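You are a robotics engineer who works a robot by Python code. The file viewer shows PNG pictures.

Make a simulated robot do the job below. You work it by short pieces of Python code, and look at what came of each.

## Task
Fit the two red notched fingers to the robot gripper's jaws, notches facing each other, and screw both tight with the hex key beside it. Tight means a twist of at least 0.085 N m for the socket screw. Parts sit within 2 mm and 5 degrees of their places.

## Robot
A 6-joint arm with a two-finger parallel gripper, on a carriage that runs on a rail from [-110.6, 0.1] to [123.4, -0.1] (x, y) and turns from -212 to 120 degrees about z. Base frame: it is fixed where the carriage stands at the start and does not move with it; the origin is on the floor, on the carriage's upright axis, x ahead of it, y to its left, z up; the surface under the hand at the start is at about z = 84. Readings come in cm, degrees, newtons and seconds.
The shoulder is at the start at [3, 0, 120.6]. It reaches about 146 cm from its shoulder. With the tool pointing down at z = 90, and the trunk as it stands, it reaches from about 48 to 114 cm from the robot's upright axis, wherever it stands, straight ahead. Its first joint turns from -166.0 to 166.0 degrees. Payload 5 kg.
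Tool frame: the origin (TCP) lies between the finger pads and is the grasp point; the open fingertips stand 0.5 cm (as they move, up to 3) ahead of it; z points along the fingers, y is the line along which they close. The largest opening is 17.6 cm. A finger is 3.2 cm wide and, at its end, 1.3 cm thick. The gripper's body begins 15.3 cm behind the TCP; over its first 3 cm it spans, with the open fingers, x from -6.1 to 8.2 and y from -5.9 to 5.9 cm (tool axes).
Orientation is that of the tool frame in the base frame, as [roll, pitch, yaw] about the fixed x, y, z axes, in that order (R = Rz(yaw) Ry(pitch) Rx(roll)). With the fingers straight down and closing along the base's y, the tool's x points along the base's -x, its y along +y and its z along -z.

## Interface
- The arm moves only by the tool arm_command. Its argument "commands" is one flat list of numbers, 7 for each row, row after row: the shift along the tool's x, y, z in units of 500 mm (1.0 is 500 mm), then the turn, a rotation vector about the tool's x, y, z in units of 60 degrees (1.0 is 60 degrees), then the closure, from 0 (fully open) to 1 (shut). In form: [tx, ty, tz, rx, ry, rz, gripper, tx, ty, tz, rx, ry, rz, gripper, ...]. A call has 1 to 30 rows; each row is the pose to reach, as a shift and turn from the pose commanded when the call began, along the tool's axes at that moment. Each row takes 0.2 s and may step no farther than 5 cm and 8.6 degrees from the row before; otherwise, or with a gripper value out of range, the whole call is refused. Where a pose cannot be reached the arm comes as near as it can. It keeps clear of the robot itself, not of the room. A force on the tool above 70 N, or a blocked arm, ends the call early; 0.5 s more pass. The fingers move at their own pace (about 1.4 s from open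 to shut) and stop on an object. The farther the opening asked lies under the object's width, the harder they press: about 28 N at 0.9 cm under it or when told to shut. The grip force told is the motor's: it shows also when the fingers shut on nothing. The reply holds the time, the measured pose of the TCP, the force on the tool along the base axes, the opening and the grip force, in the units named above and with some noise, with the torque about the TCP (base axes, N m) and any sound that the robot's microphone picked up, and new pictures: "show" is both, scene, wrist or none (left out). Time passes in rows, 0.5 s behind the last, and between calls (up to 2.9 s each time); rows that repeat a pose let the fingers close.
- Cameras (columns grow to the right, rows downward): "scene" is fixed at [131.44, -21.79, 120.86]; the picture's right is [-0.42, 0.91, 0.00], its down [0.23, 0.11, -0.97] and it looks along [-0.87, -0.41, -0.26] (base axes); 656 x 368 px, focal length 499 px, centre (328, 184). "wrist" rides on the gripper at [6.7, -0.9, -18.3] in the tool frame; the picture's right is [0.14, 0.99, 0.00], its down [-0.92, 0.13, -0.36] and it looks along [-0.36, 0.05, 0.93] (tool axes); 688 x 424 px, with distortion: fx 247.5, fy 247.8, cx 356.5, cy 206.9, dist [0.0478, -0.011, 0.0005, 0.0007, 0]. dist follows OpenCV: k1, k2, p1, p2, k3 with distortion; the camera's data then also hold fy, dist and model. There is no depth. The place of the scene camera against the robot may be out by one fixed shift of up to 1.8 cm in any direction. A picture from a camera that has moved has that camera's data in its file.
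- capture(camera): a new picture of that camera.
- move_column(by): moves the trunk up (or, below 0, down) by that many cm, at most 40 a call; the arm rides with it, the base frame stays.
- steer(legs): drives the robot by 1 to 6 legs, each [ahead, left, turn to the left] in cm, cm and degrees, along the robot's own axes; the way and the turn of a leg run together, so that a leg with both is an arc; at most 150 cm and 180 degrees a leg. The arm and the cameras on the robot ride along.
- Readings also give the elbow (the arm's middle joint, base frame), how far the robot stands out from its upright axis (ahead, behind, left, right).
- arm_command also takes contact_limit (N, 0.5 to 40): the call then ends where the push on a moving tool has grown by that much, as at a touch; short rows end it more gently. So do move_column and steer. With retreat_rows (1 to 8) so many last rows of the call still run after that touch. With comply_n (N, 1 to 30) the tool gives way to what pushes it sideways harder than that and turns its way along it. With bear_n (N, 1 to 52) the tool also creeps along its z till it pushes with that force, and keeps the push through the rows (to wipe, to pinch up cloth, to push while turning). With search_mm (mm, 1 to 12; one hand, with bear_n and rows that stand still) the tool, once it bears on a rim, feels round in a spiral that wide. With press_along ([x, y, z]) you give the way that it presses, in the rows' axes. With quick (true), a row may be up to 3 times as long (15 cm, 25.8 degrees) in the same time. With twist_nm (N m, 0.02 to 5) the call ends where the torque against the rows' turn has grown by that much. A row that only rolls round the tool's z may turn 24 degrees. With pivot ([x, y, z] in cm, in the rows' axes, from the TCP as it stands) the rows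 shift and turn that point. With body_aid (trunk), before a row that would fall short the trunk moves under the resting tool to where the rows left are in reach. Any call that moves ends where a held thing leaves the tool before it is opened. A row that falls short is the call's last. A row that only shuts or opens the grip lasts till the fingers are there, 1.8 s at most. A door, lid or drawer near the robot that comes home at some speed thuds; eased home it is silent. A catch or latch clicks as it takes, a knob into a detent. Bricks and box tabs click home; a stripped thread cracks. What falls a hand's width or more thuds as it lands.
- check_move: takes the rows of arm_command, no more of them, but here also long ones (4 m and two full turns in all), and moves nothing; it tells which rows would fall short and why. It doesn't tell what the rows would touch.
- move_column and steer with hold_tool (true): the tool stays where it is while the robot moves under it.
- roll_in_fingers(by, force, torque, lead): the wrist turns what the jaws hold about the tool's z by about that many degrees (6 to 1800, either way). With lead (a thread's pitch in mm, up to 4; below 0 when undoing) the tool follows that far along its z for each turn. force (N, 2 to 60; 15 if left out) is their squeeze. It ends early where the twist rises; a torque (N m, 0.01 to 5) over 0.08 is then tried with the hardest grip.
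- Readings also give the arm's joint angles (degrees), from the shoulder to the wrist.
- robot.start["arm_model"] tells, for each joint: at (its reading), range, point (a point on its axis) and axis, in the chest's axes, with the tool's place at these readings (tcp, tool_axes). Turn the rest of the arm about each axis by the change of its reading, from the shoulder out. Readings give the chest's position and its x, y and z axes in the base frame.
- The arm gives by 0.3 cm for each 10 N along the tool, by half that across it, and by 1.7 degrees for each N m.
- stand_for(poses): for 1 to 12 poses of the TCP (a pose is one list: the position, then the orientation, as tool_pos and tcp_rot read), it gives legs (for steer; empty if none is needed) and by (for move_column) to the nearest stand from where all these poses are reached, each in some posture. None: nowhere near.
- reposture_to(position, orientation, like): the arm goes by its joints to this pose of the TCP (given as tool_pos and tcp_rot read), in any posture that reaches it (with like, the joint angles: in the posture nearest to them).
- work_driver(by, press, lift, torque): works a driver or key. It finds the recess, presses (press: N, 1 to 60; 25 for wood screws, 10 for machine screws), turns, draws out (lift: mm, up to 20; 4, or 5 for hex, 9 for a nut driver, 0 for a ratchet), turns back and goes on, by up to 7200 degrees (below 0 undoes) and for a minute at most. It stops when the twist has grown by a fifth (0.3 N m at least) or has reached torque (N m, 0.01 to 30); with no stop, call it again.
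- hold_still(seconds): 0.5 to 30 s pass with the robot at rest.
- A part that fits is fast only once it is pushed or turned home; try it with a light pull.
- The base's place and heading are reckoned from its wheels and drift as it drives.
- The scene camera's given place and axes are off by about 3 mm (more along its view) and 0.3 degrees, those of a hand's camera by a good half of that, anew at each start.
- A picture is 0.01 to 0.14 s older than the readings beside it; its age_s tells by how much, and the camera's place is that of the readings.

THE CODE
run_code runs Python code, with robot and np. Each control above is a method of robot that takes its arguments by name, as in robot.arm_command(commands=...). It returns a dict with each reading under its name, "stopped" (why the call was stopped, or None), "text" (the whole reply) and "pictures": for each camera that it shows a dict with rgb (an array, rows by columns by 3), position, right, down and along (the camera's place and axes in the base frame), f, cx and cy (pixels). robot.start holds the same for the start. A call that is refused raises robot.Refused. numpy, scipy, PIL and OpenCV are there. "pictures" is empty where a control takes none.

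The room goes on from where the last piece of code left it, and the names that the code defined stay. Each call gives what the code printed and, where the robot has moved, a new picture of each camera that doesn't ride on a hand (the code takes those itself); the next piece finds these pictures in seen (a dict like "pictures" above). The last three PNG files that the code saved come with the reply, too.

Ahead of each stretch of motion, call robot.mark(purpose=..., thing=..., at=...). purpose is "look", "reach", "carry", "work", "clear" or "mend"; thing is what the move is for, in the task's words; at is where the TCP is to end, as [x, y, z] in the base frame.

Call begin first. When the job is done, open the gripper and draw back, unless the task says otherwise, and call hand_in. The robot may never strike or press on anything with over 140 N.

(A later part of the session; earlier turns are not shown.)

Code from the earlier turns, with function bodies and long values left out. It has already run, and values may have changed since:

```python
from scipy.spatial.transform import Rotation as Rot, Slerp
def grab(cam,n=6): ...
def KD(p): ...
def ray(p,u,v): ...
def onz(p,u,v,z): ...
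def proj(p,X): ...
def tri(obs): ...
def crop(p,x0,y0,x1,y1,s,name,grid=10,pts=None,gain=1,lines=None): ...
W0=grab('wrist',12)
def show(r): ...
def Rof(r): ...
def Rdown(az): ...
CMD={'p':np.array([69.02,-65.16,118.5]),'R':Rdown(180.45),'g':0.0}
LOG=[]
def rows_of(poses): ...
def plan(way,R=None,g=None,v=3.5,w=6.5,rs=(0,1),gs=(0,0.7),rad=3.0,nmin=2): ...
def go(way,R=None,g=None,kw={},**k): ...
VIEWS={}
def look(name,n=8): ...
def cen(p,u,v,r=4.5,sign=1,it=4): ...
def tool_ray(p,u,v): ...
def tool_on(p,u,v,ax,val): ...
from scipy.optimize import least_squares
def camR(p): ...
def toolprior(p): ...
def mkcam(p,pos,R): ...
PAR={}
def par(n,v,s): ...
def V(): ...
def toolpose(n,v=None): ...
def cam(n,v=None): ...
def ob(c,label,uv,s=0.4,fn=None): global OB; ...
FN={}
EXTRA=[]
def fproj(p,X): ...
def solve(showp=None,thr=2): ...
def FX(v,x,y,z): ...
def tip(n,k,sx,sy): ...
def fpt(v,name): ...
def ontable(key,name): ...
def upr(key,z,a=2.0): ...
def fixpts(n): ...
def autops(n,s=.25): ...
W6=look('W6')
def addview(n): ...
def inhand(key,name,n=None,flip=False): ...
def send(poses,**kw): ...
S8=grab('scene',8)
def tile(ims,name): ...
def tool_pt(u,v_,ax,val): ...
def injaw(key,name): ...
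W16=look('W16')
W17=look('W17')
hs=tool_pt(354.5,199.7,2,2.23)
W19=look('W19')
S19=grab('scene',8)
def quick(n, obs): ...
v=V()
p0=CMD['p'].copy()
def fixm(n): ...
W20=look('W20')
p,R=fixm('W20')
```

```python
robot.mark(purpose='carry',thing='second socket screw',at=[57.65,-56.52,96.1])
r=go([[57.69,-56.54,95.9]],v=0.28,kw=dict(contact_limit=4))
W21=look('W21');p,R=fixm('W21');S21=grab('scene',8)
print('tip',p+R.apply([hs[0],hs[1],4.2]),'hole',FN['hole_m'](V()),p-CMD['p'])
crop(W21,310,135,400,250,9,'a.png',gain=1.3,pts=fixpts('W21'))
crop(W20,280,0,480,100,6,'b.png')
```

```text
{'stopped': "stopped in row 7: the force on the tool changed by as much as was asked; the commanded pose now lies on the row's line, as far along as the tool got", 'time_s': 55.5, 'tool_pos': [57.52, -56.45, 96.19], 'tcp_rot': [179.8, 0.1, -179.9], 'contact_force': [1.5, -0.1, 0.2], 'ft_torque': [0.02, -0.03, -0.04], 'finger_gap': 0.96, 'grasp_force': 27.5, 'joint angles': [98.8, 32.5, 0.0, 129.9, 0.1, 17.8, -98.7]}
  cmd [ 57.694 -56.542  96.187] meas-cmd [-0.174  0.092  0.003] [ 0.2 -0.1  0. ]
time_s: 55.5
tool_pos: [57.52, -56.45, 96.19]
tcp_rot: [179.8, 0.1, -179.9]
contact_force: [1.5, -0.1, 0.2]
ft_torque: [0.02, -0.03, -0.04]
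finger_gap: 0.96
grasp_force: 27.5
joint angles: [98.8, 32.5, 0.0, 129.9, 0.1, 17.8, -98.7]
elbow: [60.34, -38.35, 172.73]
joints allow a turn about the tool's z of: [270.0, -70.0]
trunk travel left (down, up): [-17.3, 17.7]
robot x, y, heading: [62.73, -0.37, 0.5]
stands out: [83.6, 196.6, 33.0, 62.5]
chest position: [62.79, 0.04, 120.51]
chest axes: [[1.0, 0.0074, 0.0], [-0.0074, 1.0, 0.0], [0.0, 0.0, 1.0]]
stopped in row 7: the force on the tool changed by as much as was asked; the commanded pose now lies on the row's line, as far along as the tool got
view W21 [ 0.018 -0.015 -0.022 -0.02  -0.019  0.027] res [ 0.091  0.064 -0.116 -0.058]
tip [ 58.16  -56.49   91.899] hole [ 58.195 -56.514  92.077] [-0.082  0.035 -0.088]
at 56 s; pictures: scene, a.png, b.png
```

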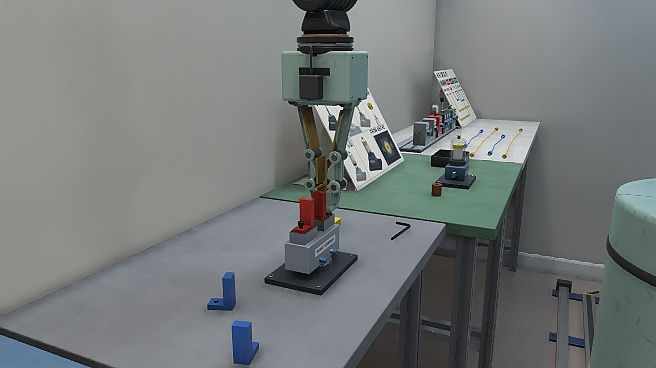

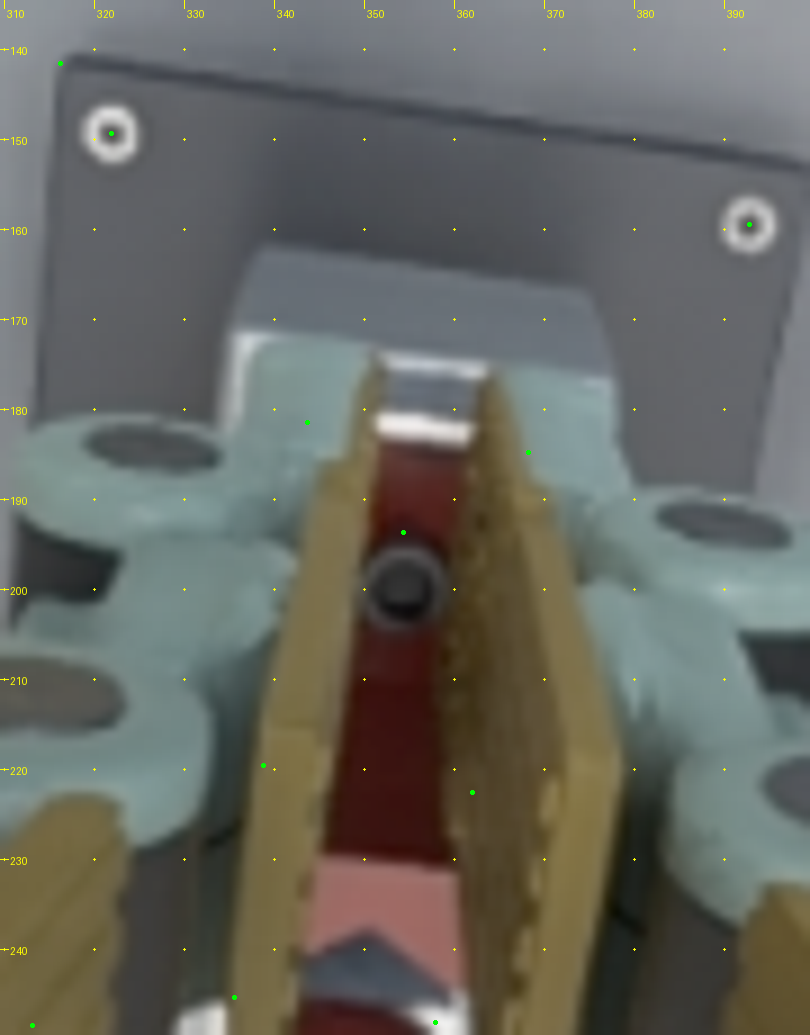

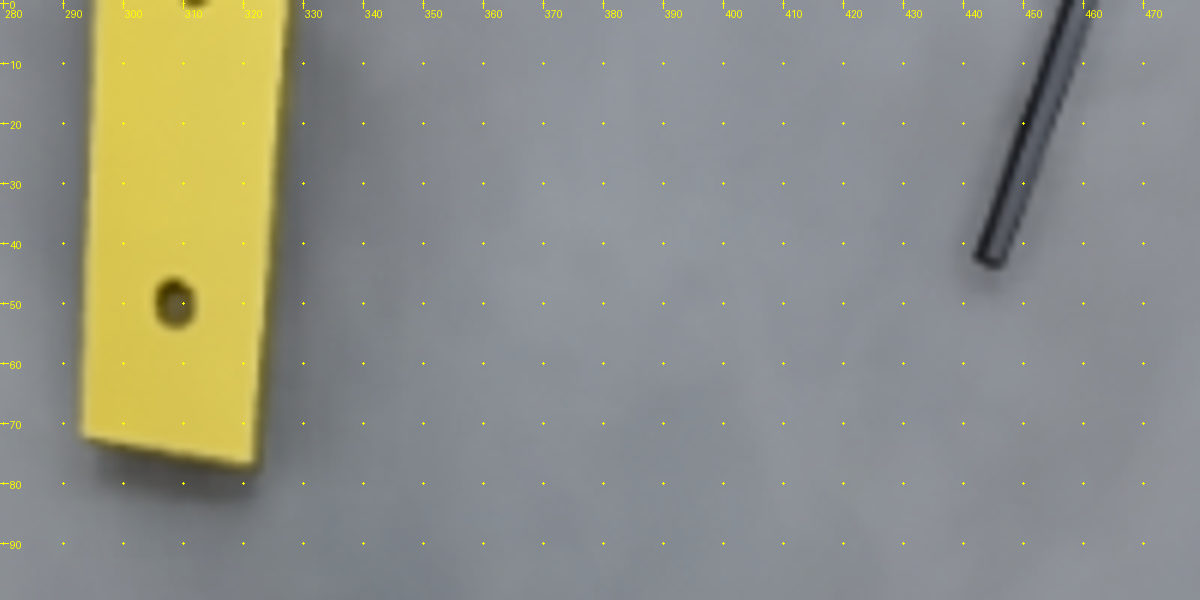

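```python
zt=V()['table'][0]
ktip=onz(cam('W20'),444.2,43.3,zt+.25);print('tip',ktip,onz(cam('W6'),447.3,18.5,zt+.25),onz(cam('W20'),459.3,0,zt+.25))
c=cam('W17')
K=np.array([onz(c,*u,zt+.25) for u in[(422.8,224),(440.6,180),(457.3,140),(450,127.2),(424.4,119.8)]]);print(K)
d=K[0]-K[2];d/=np.linalg.norm(d);print('long az',np.degrees(np.arctan2(d[1],d[0])))
e=K[4]-K[3];e/=np.linalg.norm(e);print('short az',np.degrees(np.arctan2(e[1],e[0])))
kb=K[2]+d*np.dot(K[3]-K[2],d);print('bend',kb,'long',np.linalg.norm(ktip-kb),'short',np.linalg.norm(K[4]-kb))
h2=[(cam('W20'),*cen(W20,308.6,50,6,-1)),(cam('W6'),*cen(W6,313,24.6,6,-1)),(cam('W0'),*cen(W0,342.9,303.5,3,-1)),(cam('W1'),388.6,7.6)]
print('hole near fixture',tri(h2))
u17=fproj(c,onz(cam('W16'),284.5,189.6,85.5))[0]
h1=[(cam('W16'),*cen(W16,284.5,189.6,5.5,-1)),(c,*cen(W17,*u17,5.5,-1)),(cam('W0'),*cen(W0,344.9,289.8,3,-1))]
print('far hole',tri(h1))
print('corner',tri([(cam('W20'),322,77),(cam('W0'),347.8,310.8)]),tri([(cam('W20'),292.8,72.3),(cam('W0'),336,309.7)]))
crop(W16,255,150,320,240,10,'a.png');crop(W17,250,150,315,240,10,'b.png');crop(W21,285,30,330,85,14,'c.png')
```

```text
tip [ 43.272 -49.006  84.136] [ 43.291 -48.977  84.136] [ 39.576 -48.541  84.136]
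[[ 43.142 -49.045  84.136]
 [ 38.55  -48.498  84.136]
 [ 34.9   -48.038  84.136]
 [ 33.966 -48.956  84.136]
 [ 33.678 -51.242  84.136]]
long az -6.965392719157589
short az -97.16974855636113
bend [ 34.09  -47.939  84.136] long 9.243819429400949 short 3.3285398910155
hole near fixture (array([ 46.081, -62.999,  85.408]), [array([0.2, 0.5]), array([0.1, 0.1]), array([-0.1, -0. ]), array([ 0. , -0.3])])
far hole (array([ 41.635, -62.989,  85.493]), [array([-0.1, -0.1]), array([0.2, 0.1]), array([-0.,  0.])])
corner (array([ 48.272, -61.43 ,  85.427]), [array([ 0.2, -0. ]), array([-0.1,  0. ])]) (array([ 48.296, -64.543,  85.451]), [array([ 0.1, -0. ]), array([-0.,  0.])])
at 56 s; pictures: a.png, b.png, c.png
```

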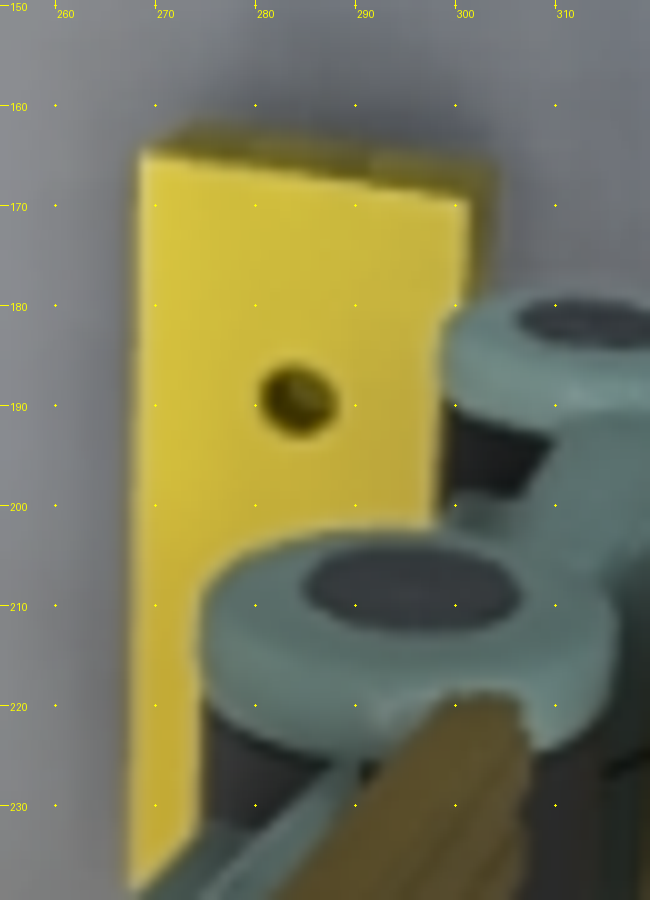

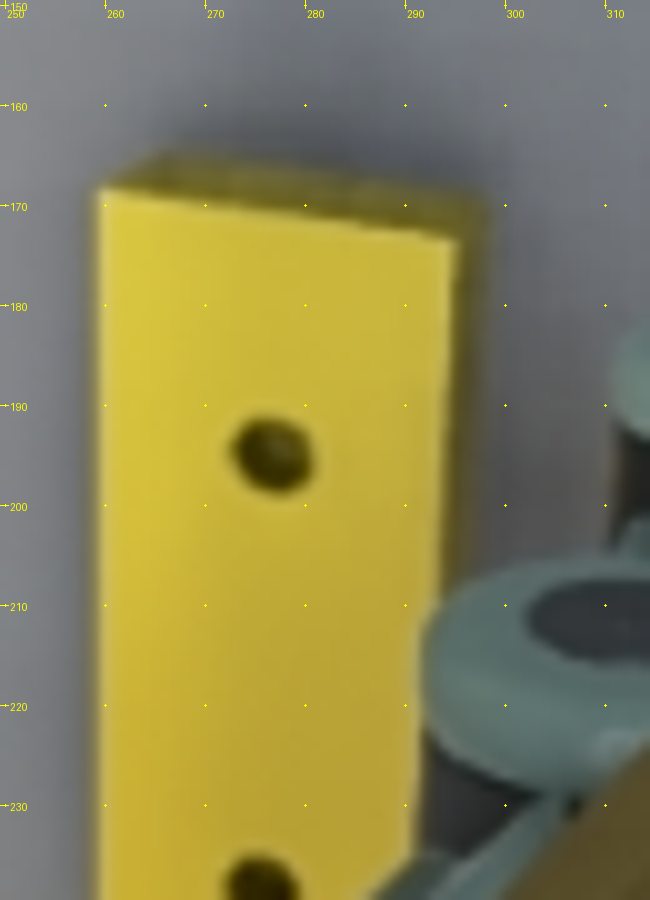

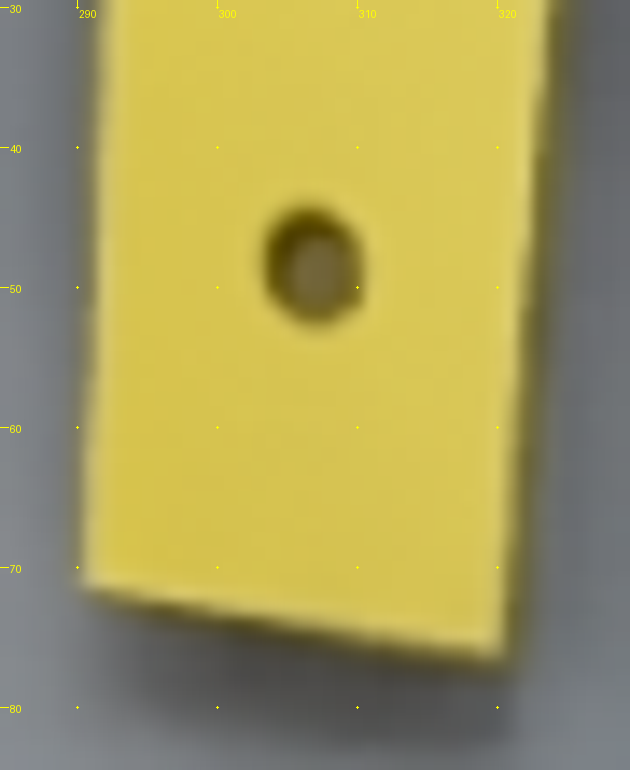

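```python
AM=robot.start['arm_model'];CH=np.array([62.8,0.04,120.53]);CR=Rot.from_euler('z',0.424,degrees=True)
def fk(q,pts=False):
    R=Rot.identity();t=np.zeros(3);P=[]
    for i in range(7):
        a=np.array(AM['axis'][i]);p=np.array(AM['point'][i]);P.append(CH+CR.apply(R.apply(p)+t))
        if i==2: continue
        Ri=Rot.from_rotvec(a/np.linalg.norm(a)*(q[i]-AM['at'][i]),degrees=True);t=R.apply(p-Ri.apply(p))+t;R=R*Ri
    o=(CH+CR.apply(R.apply(AM['tcp'])+t),CR*R*Rot.from_matrix(np.array(AM['tool_axes']).T))
    return o+(np.array(P),) if pts else o
def ik(p,R,q0):
    ex=lambda x:np.insert(x,2,0)
    f=lambda x:(lambda o:np.r_[o[0]-p,(o[1]*R.inv()).as_rotvec()*30])(fk(ex(x)))
    return ex(least_squares(f,np.delete(np.array(q0,float),2),method='lm').x)
def boxpts(lo,hi,n=5): return np.array(np.meshgrid(*[np.linspace(a,b,n) for a,b in zip(lo,hi)])).reshape(3,-1).T
HAND=np.r_[boxpts([-6.1,-5.9,-25],[6.1,5.9,-15.3]),boxpts([5,-3.5,-23],[10.5,2,-15.3]),boxpts([-2,-4,-15],[2,4,-0.5]),boxpts([-7,-7,-41],[7,7,-27])]
OBST={'fixture':([56.3,-58.5,83],[68.5,-53.5,97.1]),'wall':([-200,-120,0],[300,-89.6,300]),'bench':([-100,-90,80],[150,-37,85]),'sign':([-20,-90,84],[21,-65,112]),'filter':([-8,-58,84],[18,-46,97])}
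def clear(p,R):
    X=p+R.apply(HAND);return {k:np.linalg.norm(np.maximum(0,np.maximum(np.array(lo)-X,X-np.array(hi))),axis=1).min() for k,(lo,hi) in OBST.items()}
def audit(ps,q=None,step=3):
    q=LOG[-1][1]['joint angles'] if q is None else q;m={}
    for i,(p,R,g) in enumerate(ps):
        q=ik(p,R,q);c=clear(p,R);m={k:round(min(c[k],m.get(k,999)),1) for k in c}
        if i%step==0 or i==len(ps)-1: print(i,np.round(p,1),q.round(0))
    print(len(ps),'rows; clearances',{k:float(x) for k,x in m.items()});return q
p,R=toolpose('W14');o=R.inv().apply(cam('S')['position']-p);dd=R.inv().apply(ray(cam('S'),290,218.6));print('pad corner at 0.96',o+dd*(-1.57-o[0])/dd[0])
kd=(ktip-kb)/np.linalg.norm(ktip-kb);up=np.array([0,0,1.]);TH=np.radians(27)
def Rkey(k,n):  # k: along the key to its tip, n: the key's face that looks at the hand
    z=np.sin(TH)*k-np.cos(TH)*n;x=np.cos(TH)*k+np.sin(TH)*n;return Rot.from_matrix(np.array([x,np.cross(z,x),z]).T)
Rp=Rkey(kd,up);CORN=np.array([-1.57,0,2.92])
Pp=kb+2.7*kd-[0,0,.25]-Rp.apply(CORN);print('pick',Pp,np.degrees(np.arctan2(kd[1],kd[0])))
tipT=Rp.inv().apply(ktip-Pp);print('tip in tool',tipT)
H1=np.array([41.635,-62.99,85.45]);az=np.radians(-22)
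Ri=Rkey(-up,np.array([np.cos(az),np.sin(az),0]));Pi=H1-[0,0,1.5]-Ri.apply(tipT);print('insert',Pi)
sv=dict(CMD)
ps1=plan([[56.8,-56.5,101],[44,-53,101],Pp+[0,0,6],Pp+[0,0,1.5]],Rp,0.92,rs=(0.1,0.95),w=8.4,rad=4,gs=(0.5,1));q=audit(ps1)
CMD.update(p=Pp,R=Rp)
ps2=plan([Pp+[0,0,11],Pi+[0,0,9],Pi],Ri,1,rs=(0.1,0.85),w=8,rad=5);q=audit(ps2,q)
print('lowest tip',[round((p+R.apply(tipT))[2],1) for p,R,g in ps2])
CMD.update(sv)
```

```text
pad corner at 0.96 [-1.57  -0.624  2.849]
pick [ 36.845 -48.259  87.201] -6.627802807664294
tip in tool [ 4.374 -0.     5.668]
insert [ 44.476 -64.138  90.421]
0 [ 57.7 -56.5  96.2] [ 99.  32.   0. 130.  -0.  18. -98.]
3 [ 57.5 -56.5  97. ] [ 99.  32.   0. 130.  -0.  19. -98.]
6 [ 57.2 -56.5  98.7] [ 99.  30.   0. 129.  -0.  21. -99.]
9 [ 55.6 -56.2 100.6] [ 101.   28.    0.  130.    1.   20. -108.]
12 [ 52.6 -55.3 101. ] [ 105.   27.    0.  133.    8.   16. -135.]
15 [ 49.5 -54.5 101. ] [ 111.   26.    0.  135.   30.   13. -183.]
18 [ 46.5 -53.6 100.9] [ 118.   27.    0.  135.   54.   16. -235.]
21 [ 43.6 -52.5 100. ] [ 124.   29.    0.  134.   59.   22. -271.]
24 [ 41.4 -51.3  98.1] [ 129.   33.    0.  131.   55.   28. -296.]
27 [ 39.4 -50.   96. ] [ 132.   36.    0.  128.   48.   33. -315.]
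30 [ 37.7 -48.8  93.7] [ 134.   40.    0.  125.   41.   37. -329.]
33 [ 36.9 -48.3  91.2] [ 134.   43.    0.  123.   38.   37. -338.]
36 [ 36.8 -48.3  89.5] [ 134.   44.    0.  122.   38.   37. -342.]
39 [ 36.8 -48.3  88.8] [ 134.   45.    0.  122.   38.   36. -342.]
40 [ 36.8 -48.3  88.7] [ 134.   45.    0.  122.   38.   36. -342.]
41 rows; clearances {'fixture': 0.0, 'wall': 26.0, 'bench': 3.2, 'sign': 11.6, 'filter': 6.4}
0 [ 36.8 -48.3  87.3] [ 134.   46.    0.  122.   39.   35. -344.]
3 [ 36.8 -48.3  89.3] [ 134.   44.    0.  122.   38.   37. -342.]
6 [ 36.9 -48.3  93.7] [ 131.   38.    0.  124.   31.   33. -331.]
9 [ 38.  -50.6  98. ] [ 119.   32.    0.  127.    0.   24. -288.]
12 [ 40.2 -55.2  98.7] [ 104.   34.    0.  124.  -43.   33. -230.]
15 [ 42.4 -59.9  99.1] [  92.   42.    0.  116.  -54.   54. -208.]
18 [ 44.3 -63.8  96.9] [  86.   53.    0.  107.  -56.   70. -200.]
21 [ 44.5 -64.1  92.6] [  86.   58.    0.  105.  -57.   72. -196.]
24 [ 44.5 -64.1  90.6] [  86.   59.    0.  104.  -57.   71. -195.]
25 [ 44.5 -64.1  90.4] [  86.   60.    0.  104.  -57.   71. -195.]
26 rows; clearances {'fixture': 5.3, 'wall': 4.1, 'bench': 1.9, 'sign': 11.6, 'filter': 5.8}
lowest tip [np.float64(84.3), np.float64(84.7), np.float64(85.3), np.float64(86.3), np.float64(87.5), np.float64(88.6), np.float64(89.9), np.float64(91.0), np.float64(91.9), np.float64(92.4), np.float64(92.3), np.float64(92.1), np.float64(91.9), np.float64(91.8), np.float64(91.8), np.float64(92.0), np.float64(92.0), np.float64(91.5), np.float64(90.3), np.float64(88.8), np.float64(87.3), np.float64(86.1), np.float64(85.2), np.float64(84.5), np.float64(84.1), np.float64(84.0)]
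at 56 s; pictures: none, as the robot has not moved
```

```python
def plan(way,R=None,g=None,v=3.5,w=6.5,rs=(0,1),gs=(0,0.7),rad=3.0,nmin=2,yaw=None):
    pts=[CMD['p']]+[np.array(q,float) for q in way]
    R=CMD['R'] if R is None else R; g=CMD['g'] if g is None else g
    P=[pts[0]]
    for i in range(1,len(pts)-1):
        a,b,c=pts[i-1:i+2]; la=np.linalg.norm(a-b); lc=np.linalg.norm(c-b)
        A=b+(a-b)/la*min(rad,la/2); C=b+(c-b)/lc*min(rad,lc/2)
        P+=[(1-t)**2*A+2*t*(1-t)*b+t*t*C for t in np.linspace(0,1,12)]
    P=np.array(P+[pts[-1]]); s=np.r_[0,np.cumsum(np.linalg.norm(np.diff(P,axis=0),axis=1)+1e-9)]
    Y=lambda f:Rot.from_rotvec(np.outer(f,[0,0,np.radians(yaw or 0)]))
    rv=(Y([1.]).inv()*R*CMD['R'].inv()).as_rotvec()[0]
    def sm(x,a):
        t=np.clip(x,0,1);return np.where(t<a,t*t/(2*a),np.where(t>1-a,1-a-(1-t)**2/(2*a),t-a/2))/(1-a)
    def at(u):
        f=u if rs==(0,1) else sm((u-rs[0])/(rs[1]-rs[0]),0.2)
        return np.array([np.interp(u*s[-1],s,P[:,k]) for k in range(3)]).T,Y(f)*Rot.from_rotvec(np.outer(f,rv))*CMD['R']
    U=np.linspace(0,1,600);Q,RR=at(U)
    c=np.r_[0,np.cumsum(((np.linalg.norm(np.diff(Q,axis=0),axis=1)/v)**4+(np.degrees((RR[1:]*RR[:-1].inv()).magnitude())/w)**4)**.25+1e-9)]
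    ramp=min(2.5,max(0.8,c[-1]/3));n=max(nmin,int(np.ceil(c[-1]+ramp)))
    u=np.interp(sm(np.arange(n+1)/n,min(0.5,ramp/n))*c[-1],c,U);Q,RR=at(u)
    return [(Q[i],RR[i],g if u[i]>=gs[0] else CMD['g']) for i in range(1,n+1)]
def run(ps,**kw):
    while ps:
        r=send(ps[:30],**kw); ps=ps[30:]
        if r['stopped']: break
    return r
sv=dict(CMD);CMD['g']=0.88
ps1=plan([[56.5,-56.5,100],[45,-53,98],Pp+[0,0,6],Pp+[0,0,1.5]],Rp,0.92,rs=(0.14,0.95),w=8.3,v=4,rad=4,gs=(0.5,1),yaw=-186.7);q=audit(ps1)
CMD.update(sv)
print(robot.check_move(commands=rows_of(ps1[:30]))['text'])
```

```text
0 [ 57.5 -56.5  96.9] [ 99.  32.   0. 130.  -0.  19. -98.]
3 [ 52.2 -55.2  99.2] [103.  29.   0. 130.  -5.  21. -85.]
6 [ 49.6 -54.4  98.8] [104.  31.   0. 128. -12.  24. -55.]
9 [ 47.2 -53.6  98.3] [106.  32.   0. 125. -13.  29. -32.]
12 [ 45.  -52.7  97.6] [109.  35.   0. 122.  -8.  35. -15.]
15 [ 42.8 -51.7  96.7] [114.  37.   0. 119.  -1.  40.  -2.]
18 [ 40.9 -50.6  95.6] [120.  39.   0. 118.   8.  43.   9.]
21 [ 38.9 -49.5  94.4] [126.  40.   0. 118.  19.  42.  18.]
24 [ 36.9 -48.3  91.7] [133.  42.   0. 122.  34.  38.  20.]
26 [ 36.8 -48.3  88.7] [134.  45.   0. 122.  38.  36.  18.]
27 rows; clearances {'fixture': 0.3, 'wall': 18.4, 'bench': 3.2, 'sign': 6.7, 'filter': 6.4}
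would fall short: row 25 (row 25: joint 6 at its end (1 is at the shoulder); short by 0.9 cm and 150.0 degrees; another posture of the arm reaches the last pose; with body_aid the robot looks for a place from which the rows are in reach)
at 56 s; pictures: scene
```

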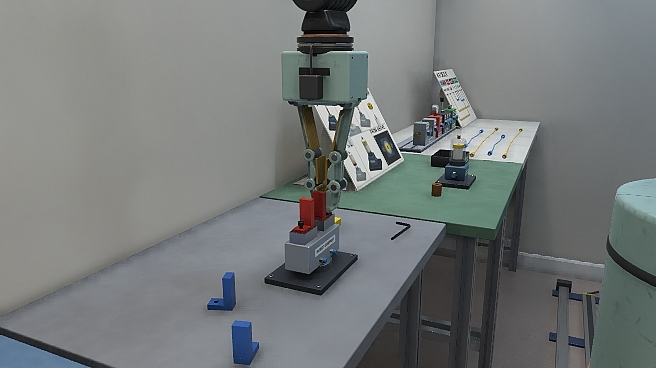

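```python
def rows_of(poses):
    out=[];Ri=CMD['R'].inv();prev=np.zeros(3)
    for p,R,g in poses:
        rv=(Ri*R).as_rotvec(degrees=True);a=np.linalg.norm(rv)
        if a>1:
            alt=rv/a*(a-360)
            if np.linalg.norm(alt-prev)<np.linalg.norm(rv-prev): rv=alt
        prev=rv;out+=list(Ri.apply(np.array(p)-CMD['p'])/50)+list(rv/60)+[float(g)]
    return [float(x) for x in out]
txt=robot.check_move(commands=rows_of(ps1[:30]))['text'];print(txt)
if txt.startswith('every row'):
    robot.mark(purpose='clear',thing='second socket screw',at=[56.5,-56.5,99])
    r=send([(CMD['p'],CMD['R'],0.88)])
    robot.mark(purpose='reach',thing='hex key',at=list(Pp))
    r=run(ps1)
    W22=look('W22');S22=grab('scene',8)
    crop(W22,0,0,688,424,2,'a.png',grid=50,pts=list(fixpts('W22'))+list(fproj(cam('W22'),[ktip,kb,K[4],H1])))
    crop(W22,320,110,410,240,8,'b.png',pts=fproj(cam('W22'),[ktip,kb,K[4],kb+2.7*kd]),gain=1.4)
    crop(S22,280,170,430,255,8,'c.png')
```

```text
every row is in reach
{'stopped': None, 'time_s': 56.3, 'tool_pos': [57.52, -56.46, 96.18], 'tcp_rot': [179.8, 0.0, -179.8], 'contact_force': [0.3, -0.2, -0.7], 'ft_torque': [0.0, 0.05, -0.01], 'finger_gap': 2.07, 'grasp_force': 0.0, 'joint angles': [98.8, 32.5, 0.0, 129.9, 0.1, 17.7, -98.7]}
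  cmd [ 57.694 -56.542  96.187] meas-cmd [-0.174  0.082 -0.007] [0.2   0.001 0.1  ]
{'stopped': None, 'time_s': 62.1, 'tool_pos': [36.69, -48.3, 88.69], 'tcp_rot': [-179.7, -27.3, -6.5], 'contact_force': [-1.7, -0.2, -0.8], 'ft_torque': [0.02, -0.01, 0.02], 'finger_gap': 1.37, 'grasp_force': 0.1, 'joint angles': [134.0, 45.3, 0.0, 121.5, 37.3, 36.7, 18.2]}
  cmd [ 36.845 -48.259  88.701] meas-cmd [-0.155 -0.041 -0.011] [ 0.231 -0.329  0.265]
at 62 s; pictures: scene, a.png, b.png, c.png
```

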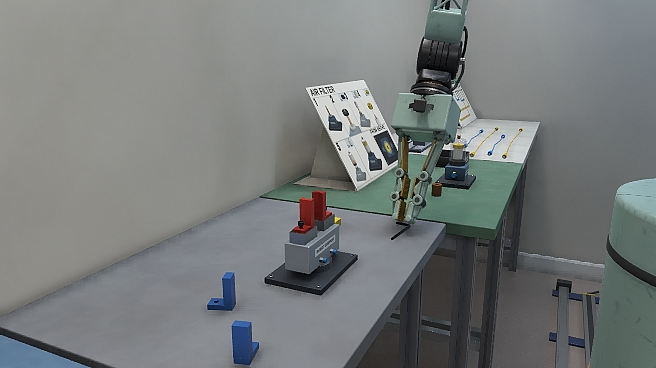

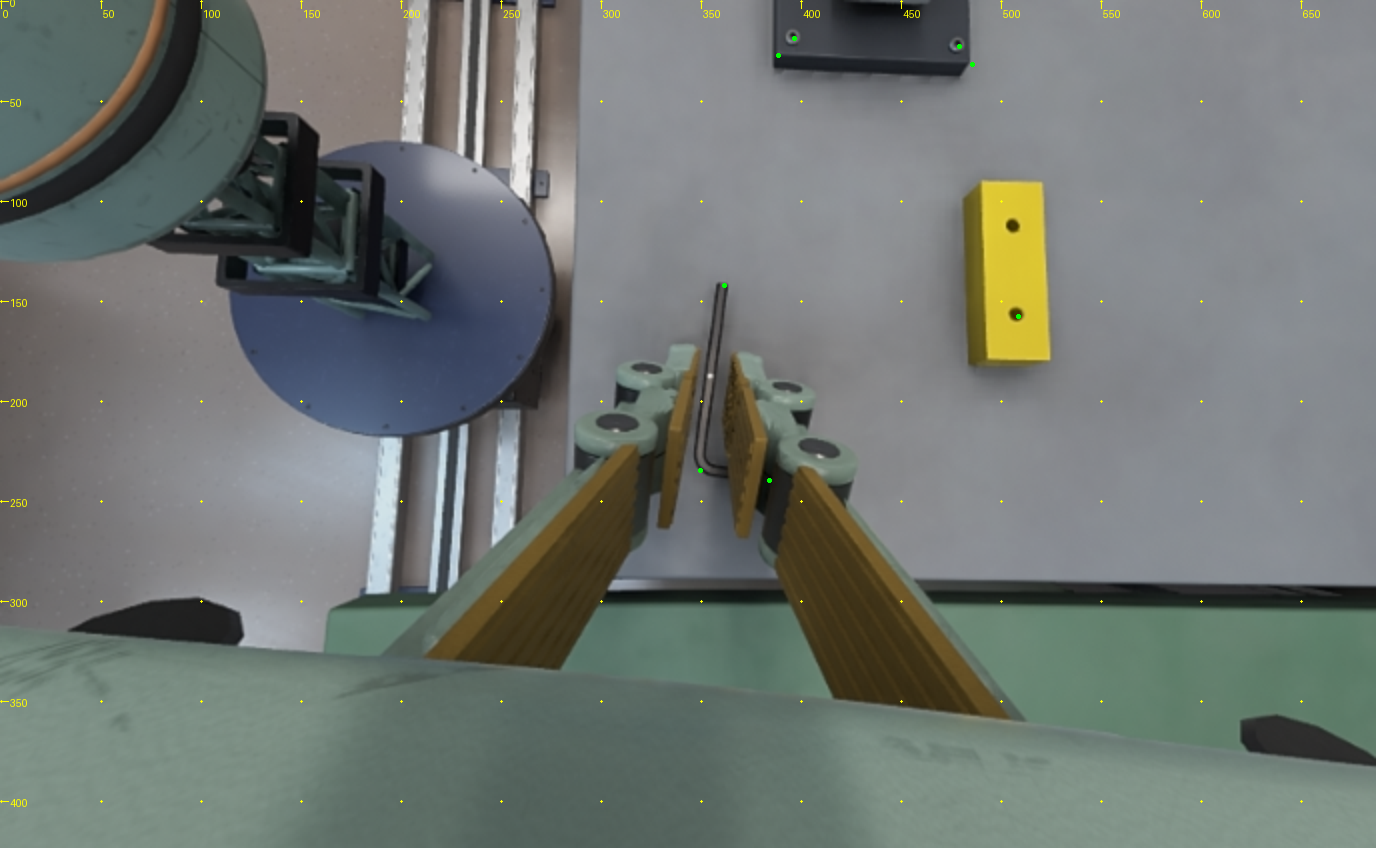

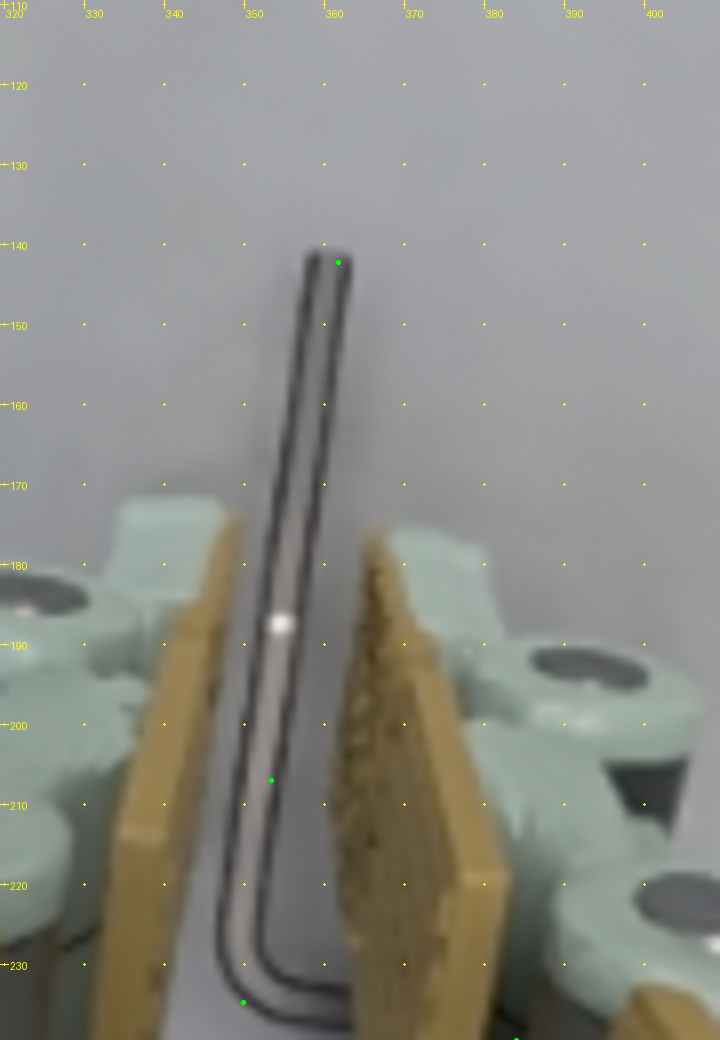

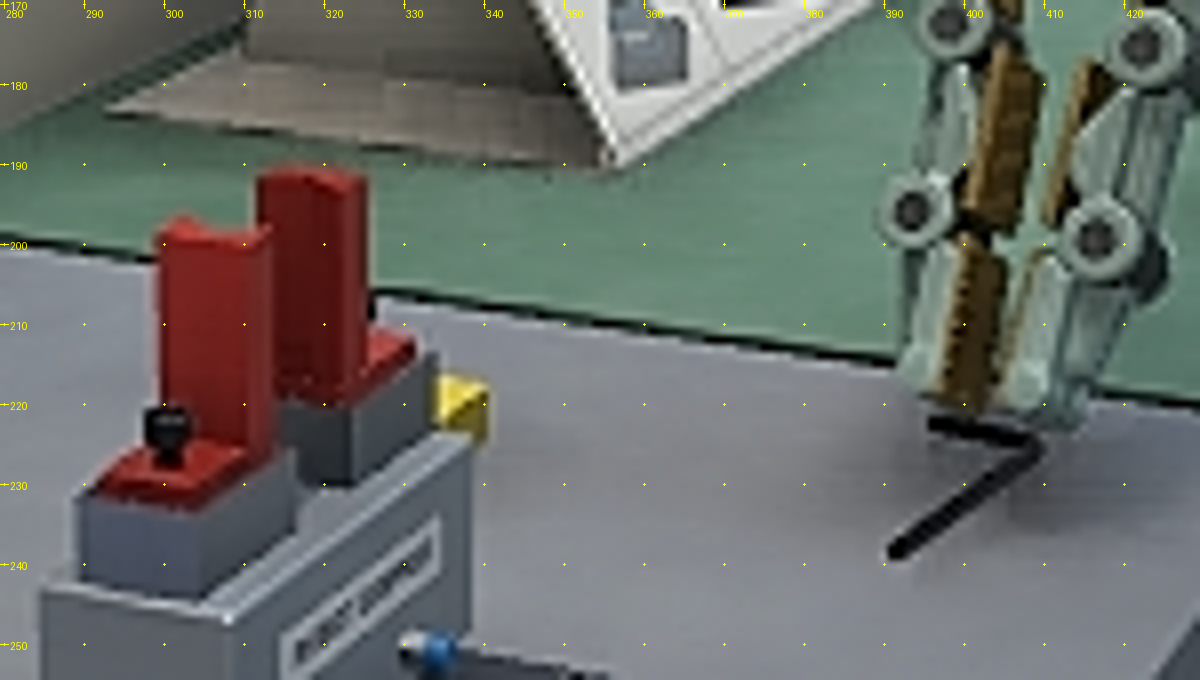

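```python
addview('W22')
par('H1',H1,3);par('H2',[46.08,-63,85.45],3);par('ktip',ktip,3);par('kb',kb,3)
EXTRA.append(lambda v:np.array([v['H1'][2]-v['H2'][2],v['ktip'][2]-.25-v['table'][0],v['kb'][2]-.25-v['table'][0]])/0.02)
for n,o in zip(('W20','W6','W0'),h2): ob(n,'H2',o[1:],.35)
for n,o in zip(('W16','W17','W0'),h1): ob(n,'H1',o[1:],.3)
for k in('ps_mn','ps_mp'): ob('W20',k,cen(W20,*fproj(cam('W20'),FN[k](V()))[0],4.9),.2)
ob('W22','H1',cen(W22,508,156.7,5.5,-1),.3);ob('W22','H2',cen(W22,506,112.5,5.5,-1),.3)
ob('W22','ps_mp',cen(W22,396.3,18,5.5),.4);ob('W22','ps_mn',cen(W22,478,21.8,5.5),.4)
ob('W22','ktip',(360.7,140.7),.5);ob('W20','ktip',(444.2,43.5),.5);ob('W22','kb',(348.4,234),.4);ob('W17','kb',fproj(cam('W17'),kb)[0],.4)
solve(['H1','H2','ktip','kb','v_W22','m_p','m_r','table','fix'])
p,R=toolpose('W22');v=V();print(p-CMD['p'],(R*CMD['R'].inv()).as_rotvec(degrees=True))
for u in[(360.7,140.7),(354.5,187.3),(349.7,224)]: print(R.inv().apply(onz(cam('W22'),*u,v['table'][0]+.25)-p))
print('corner',p+R.apply(CORN))
crop(W22,470,80,540,195,8,'a.png')
```

```text
m_p [ 0.067  0.009 -0.068] +- [0.03  0.03  0.062]
m_r [-0.069 -0.112  0.045] +- [0.059 0.06  0.063]
fix [ 62.401 -56.499  -0.025] +- [0.024 0.021 0.07 ]
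table [83.896] +- [0.067]
v_W22 [-0.041 -0.062  0.009 -0.043 -0.038 -0.049] +- [0.045 0.043 0.046 0.118 0.114 0.093]
H1 [ 41.671 -62.98   85.451] +- [0.039 0.039 0.082]
H2 [ 46.075 -62.986  85.45 ] +- [0.035 0.039 0.081]
ktip [ 43.349 -48.971  84.149] +- [0.048 0.049 0.07 ]
kb [ 34.12  -47.879  84.144] +- [0.045 0.047 0.07 ]
  res S Bul2 [-1.114  0.067]
chi2 163.69475092602752 n 476
[-0.223  0.029 -0.028] [ 0.208 -0.349  0.175]
[ 3.966 -0.006  7.144]
[-0.253 -0.042  4.965]
[-3.467 -0.061  3.304]
corner [ 36.57  -48.21   85.358]
at 62 s; pictures: a.png
```

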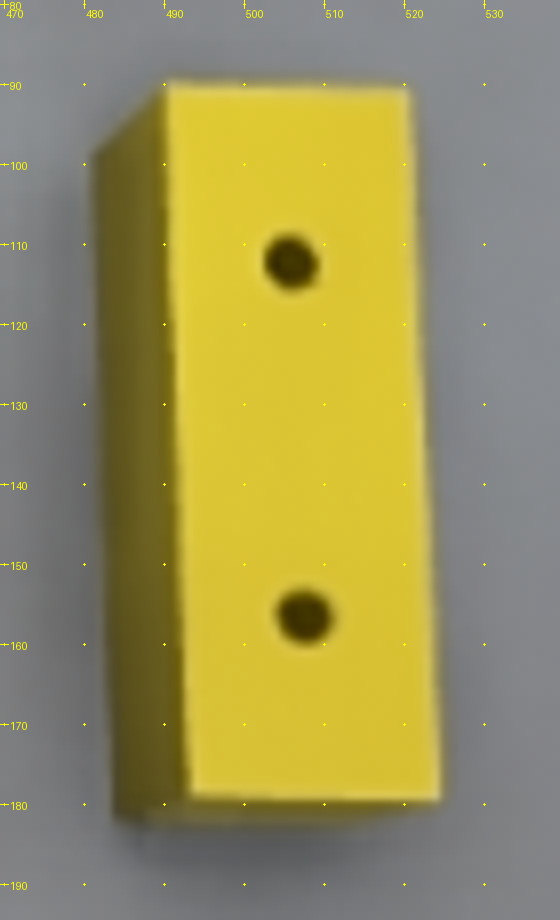

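```python
robot.mark(purpose='reach',thing='hex key',at=list(Pp))
t=np.array([Pp[0]+.15,Pp[1]+.02,86.9])
r=go([t],v=0.35,kw=dict(contact_limit=3))
if r['stopped'] and r['tool_pos'][2]<87.45:
    r=send([(CMD['p']-[0,0,.03],CMD['R'],1.0)])
W23=look('W23');S23=grab('scene',8)
crop(W23,320,110,410,250,7,'b.png',gain=1.4)
crop(S23,370,190,440,250,12,'c.png')
```

```text
{'stopped': "stopped in row 7: the force on the tool changed by as much as was asked; the commanded pose now lies on the row's line, as far along as the tool got", 'time_s': 64.0, 'tool_pos': [36.96, -48.13, 87.19], 'tcp_rot': [-179.9, -27.1, -6.4], 'contact_force': [0.5, 0.2, 0.2], 'ft_torque': [0.02, 0.02, 0.0], 'finger_gap': 1.37, 'grasp_force': 0.1, 'joint angles': [133.9, 46.5, 0.0, 121.9, 38.8, 35.3, 16.4]}
  cmd [ 36.971 -48.242  87.19 ] meas-cmd [-0.011  0.112  0.   ] [ 0.077 -0.109  0.273]
time_s: 64.0
tool_pos: [36.96, -48.13, 87.19]
tcp_rot: [-179.9, -27.1, -6.4]
contact_force: [0.5, 0.2, 0.2]
ft_torque: [0.02, 0.02, 0.0]
finger_gap: 1.37
grasp_force: 0.1
joint angles: [133.9, 46.5, 0.0, 121.9, 38.8, 35.3, 16.4]
elbow: [31.46, -36.4, 161.72]
joints allow a turn about the tool's z of: [150.0, -190.0]
trunk travel left (down, up): [-17.3, 17.7]
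robot x, y, heading: [62.73, -0.37, 0.5]
stands out: [83.6, 196.6, 33.0, 53.4]
chest position: [62.79, 0.04, 120.51]
chest axes: [[1.0, 0.0074, 0.0], [-0.0074, 1.0, 0.0], [0.0, 0.0, 1.0]]
stopped in row 7: the force on the tool changed by as much as was asked; the commanded pose now lies on the row's line, as far along as the tool got
{'stopped': None, 'time_s': 64.8, 'tool_pos': [36.89, -48.03, 87.51], 'tcp_rot': [-179.9, -27.0, -6.5], 'contact_force': [-0.8, -0.1, 9.1], 'ft_torque': [0.04, -0.02, 0.02], 'finger_gap': 0.0, 'grasp_force': 16.7, 'joint angles': [133.9, 46.2, 0.0, 121.9, 38.6, 35.4, 16.7]}
  cmd [ 36.971 -48.242  87.16 ] meas-cmd [-0.081  0.212  0.35 ] [ 0.089 -0.01   0.173]
at 65 s; pictures: scene, b.png, c.png
```

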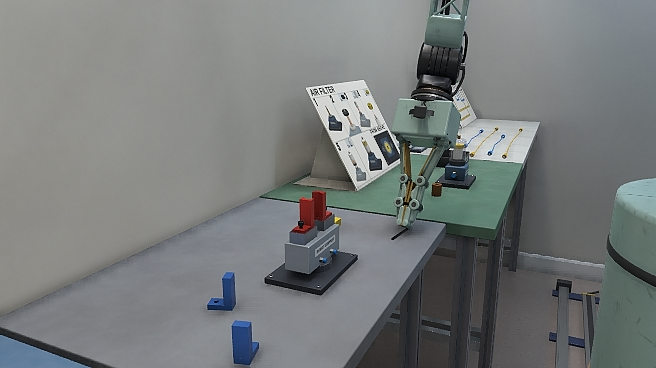

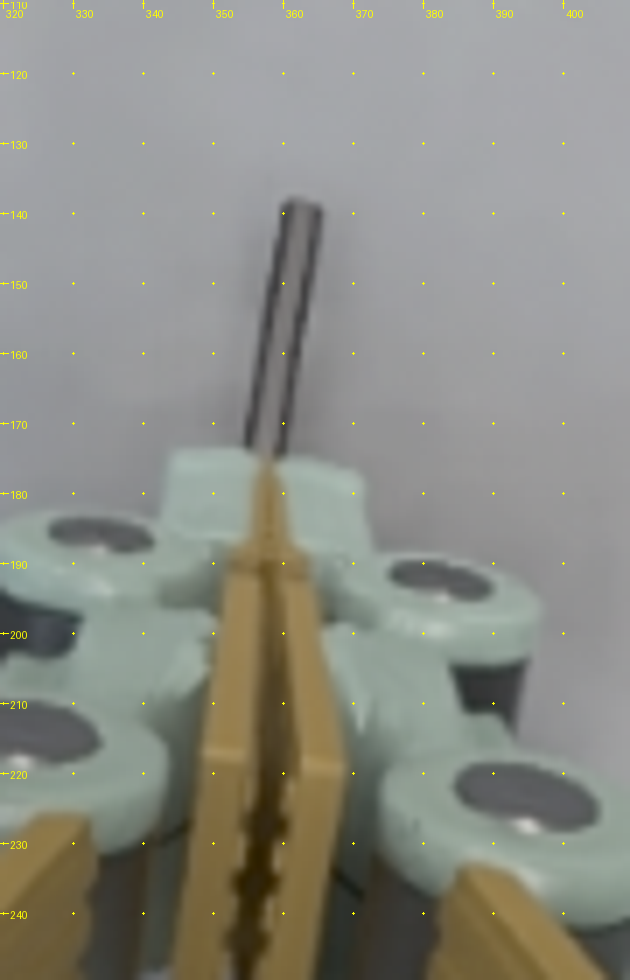

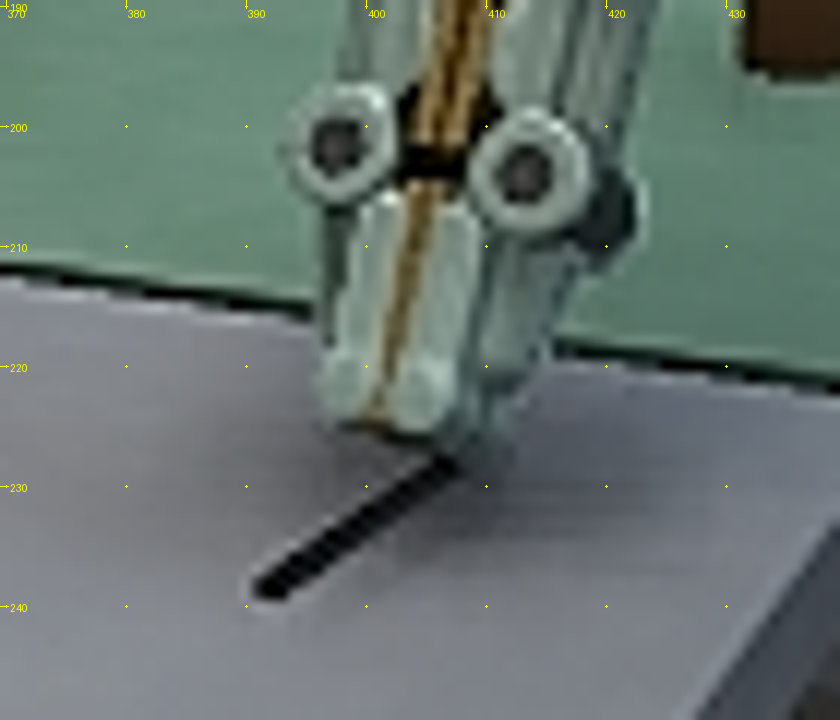

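```python
def fixy(n,rr=5.5):
    p=VIEWS[n];v=V();o=[]
    for k in('H1','H2'): o.append((v[k],cen(p,*fproj(cam(n),v[k])[0],rr,-1,it=8),.25))
    return quick(n,o)
p,R=fixy('W23');print(p,p-CMD['p'])
zt=V()['table'][0]
a=onz(cam('W23'),362.8,138,zt+.25);b=onz(cam('W23'),357.6,173,zt+.25);print(a,b,np.degrees(np.arctan2(*(a-b)[[1,0]])))
v=V();ktip=v['ktip'];kb=v['kb'];kd=(ktip-kb)/np.linalg.norm(ktip-kb);kn=np.cross(up,kd)
print('off old line',np.dot(a-kb,kn),np.dot(b-kb,kn),'corner',np.dot(p+R.apply(CORN)-kb,kn))
# extent of the hand camera's housing, from the earlier side view
p8,R8=toolpose('W8')
for uv in[(235,110),(228,131),(210,125),(217,104)]:
    o=R8.inv().apply(cam('S')['position']-p8);dd=R8.inv().apply(ray(cam('S'),*uv));print([ (o+dd*(y-o[1])/dd[1]).round(1) for y in(-2.5,0.8)])
crop(S8,80,0,250,175,6,'a.png',grid=20)
```

```text
view W23 [-0.056 -0.063  0.021 -0.036  0.001 -0.104] res [0.055 0.022 0.045 0.066]
[ 36.831 -48.007  87.495] [-0.14   0.235  0.336]
[ 43.385 -48.869  84.146] [ 40.005 -48.405  84.146] -7.811636226635198
off old line 0.10576036345596317 0.16888060131035446 corner 0.1949814542962658
[array([  8.3,  -2.5, -20. ]), array([  9. ,   0.8, -20.4])]
[array([  7.4,  -2.5, -17.6]), array([  8.2,   0.8, -18.2])]
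[array([  5.3,  -2.5, -18.3]), array([  6.3,   0.8, -18.8])]
[array([  6.3,  -2.5, -20.7]), array([  7.1,   0.8, -21. ])]
at 65 s; pictures: a.png
```

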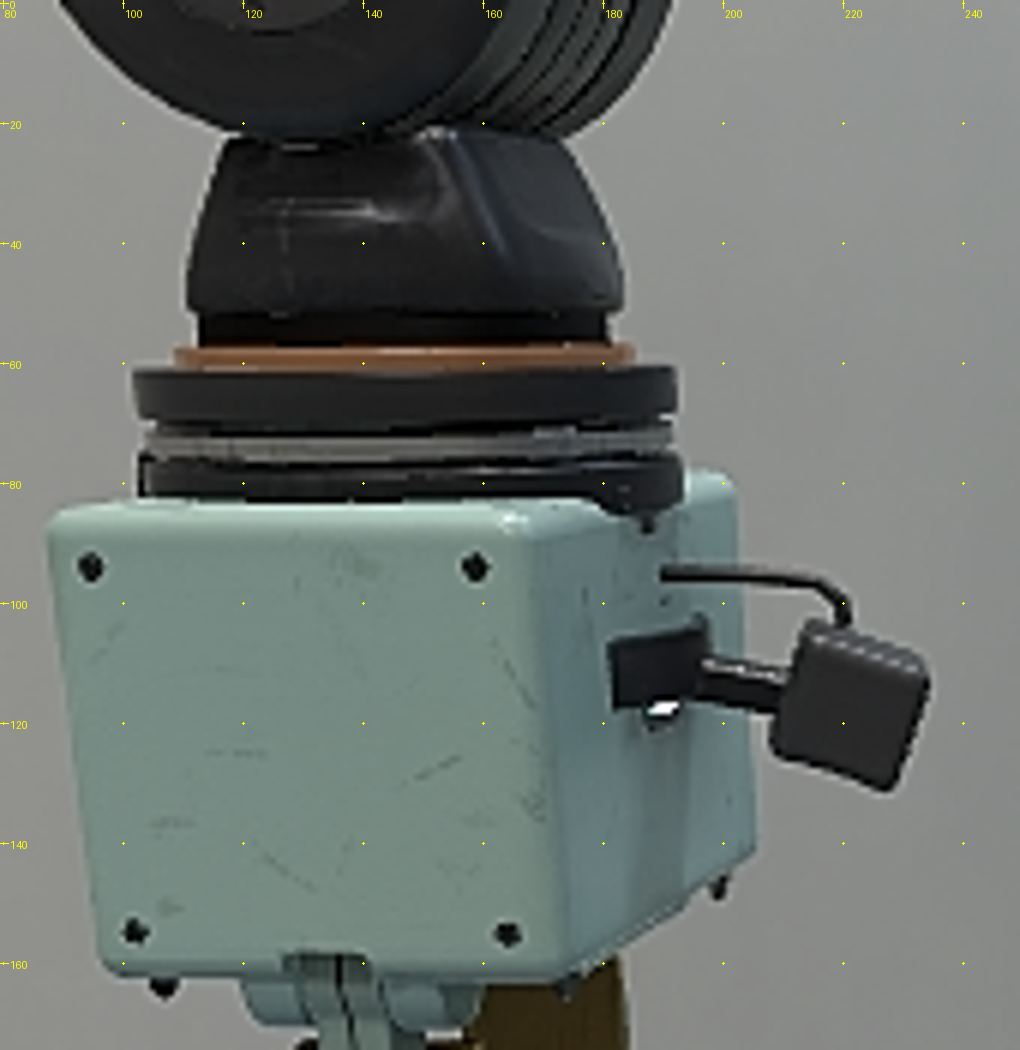

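```python
kd=(a-b)/np.linalg.norm(a-b);ktip=a.copy();KL=9.29;kb=ktip-KL*kd
TH=np.radians(15);Rp=Rkey(kd,up);CORN=np.array([-1.57,0,2.755])
Pp=kb+2.2*kd-[0,0,.25]-Rp.apply(CORN);print(Pp)
t=Pp-[-.08,.15,.09]-[0,0,.08]
robot.mark(purpose='mend',thing='hex key',at=list(Pp))
sv=dict(CMD);first=(CMD['p']+[0,0,.5],CMD['R'],0.92);CMD.update(p=first[0],g=0.92)
ps=[first]+plan([t+[0,0,.95],t],Rp,rs=(0,0.5),v=0.45,w=6,rad=.2);CMD.update(sv)
print([round((p+R.apply([-1.57,0,2.83]))[2]+.09,2) for p,R,g in ps])
r=send(ps)
W24=look('W24');p,R=fixy('W24');print(p,p-CMD['p'])
crop(W24,320,110,410,250,7,'b.png',gain=1.4,pts=fproj(cam('T'),[CORN+[np.cos(TH)*s,0,np.sin(TH)*s-.2] for s in(-2,0,3,7)]))
```

```text
[ 37.157 -48.015  86.963]
[np.float64(84.52), np.float64(84.56), np.float64(84.51), np.float64(84.32), np.float64(83.92), np.float64(83.74)]
{'stopped': None, 'time_s': 66.2, 'tool_pos': [37.19, -48.11, 87.07], 'tcp_rot': [180.0, -14.8, -7.8], 'contact_force': [-0.1, -1.3, 10.0], 'ft_torque': [-0.06, 0.12, -0.06], 'finger_gap': 1.34, 'grasp_force': 0.0, 'joint angles': [128.8, 43.1, 0.0, 127.4, 37.6, 21.2, 23.0]}
  cmd [ 37.237 -48.165  86.793] meas-cmd [-0.047  0.055  0.277] [0.027 0.198 0.012]
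view W24 [-0.042 -0.025  0.012 -0.019 -0.007 -0.072] res [-0.008  0.049  0.044  0.013]
[ 37.174 -48.018  87.091] [-0.063  0.147  0.297]
at 66 s; pictures: scene, b.png
```

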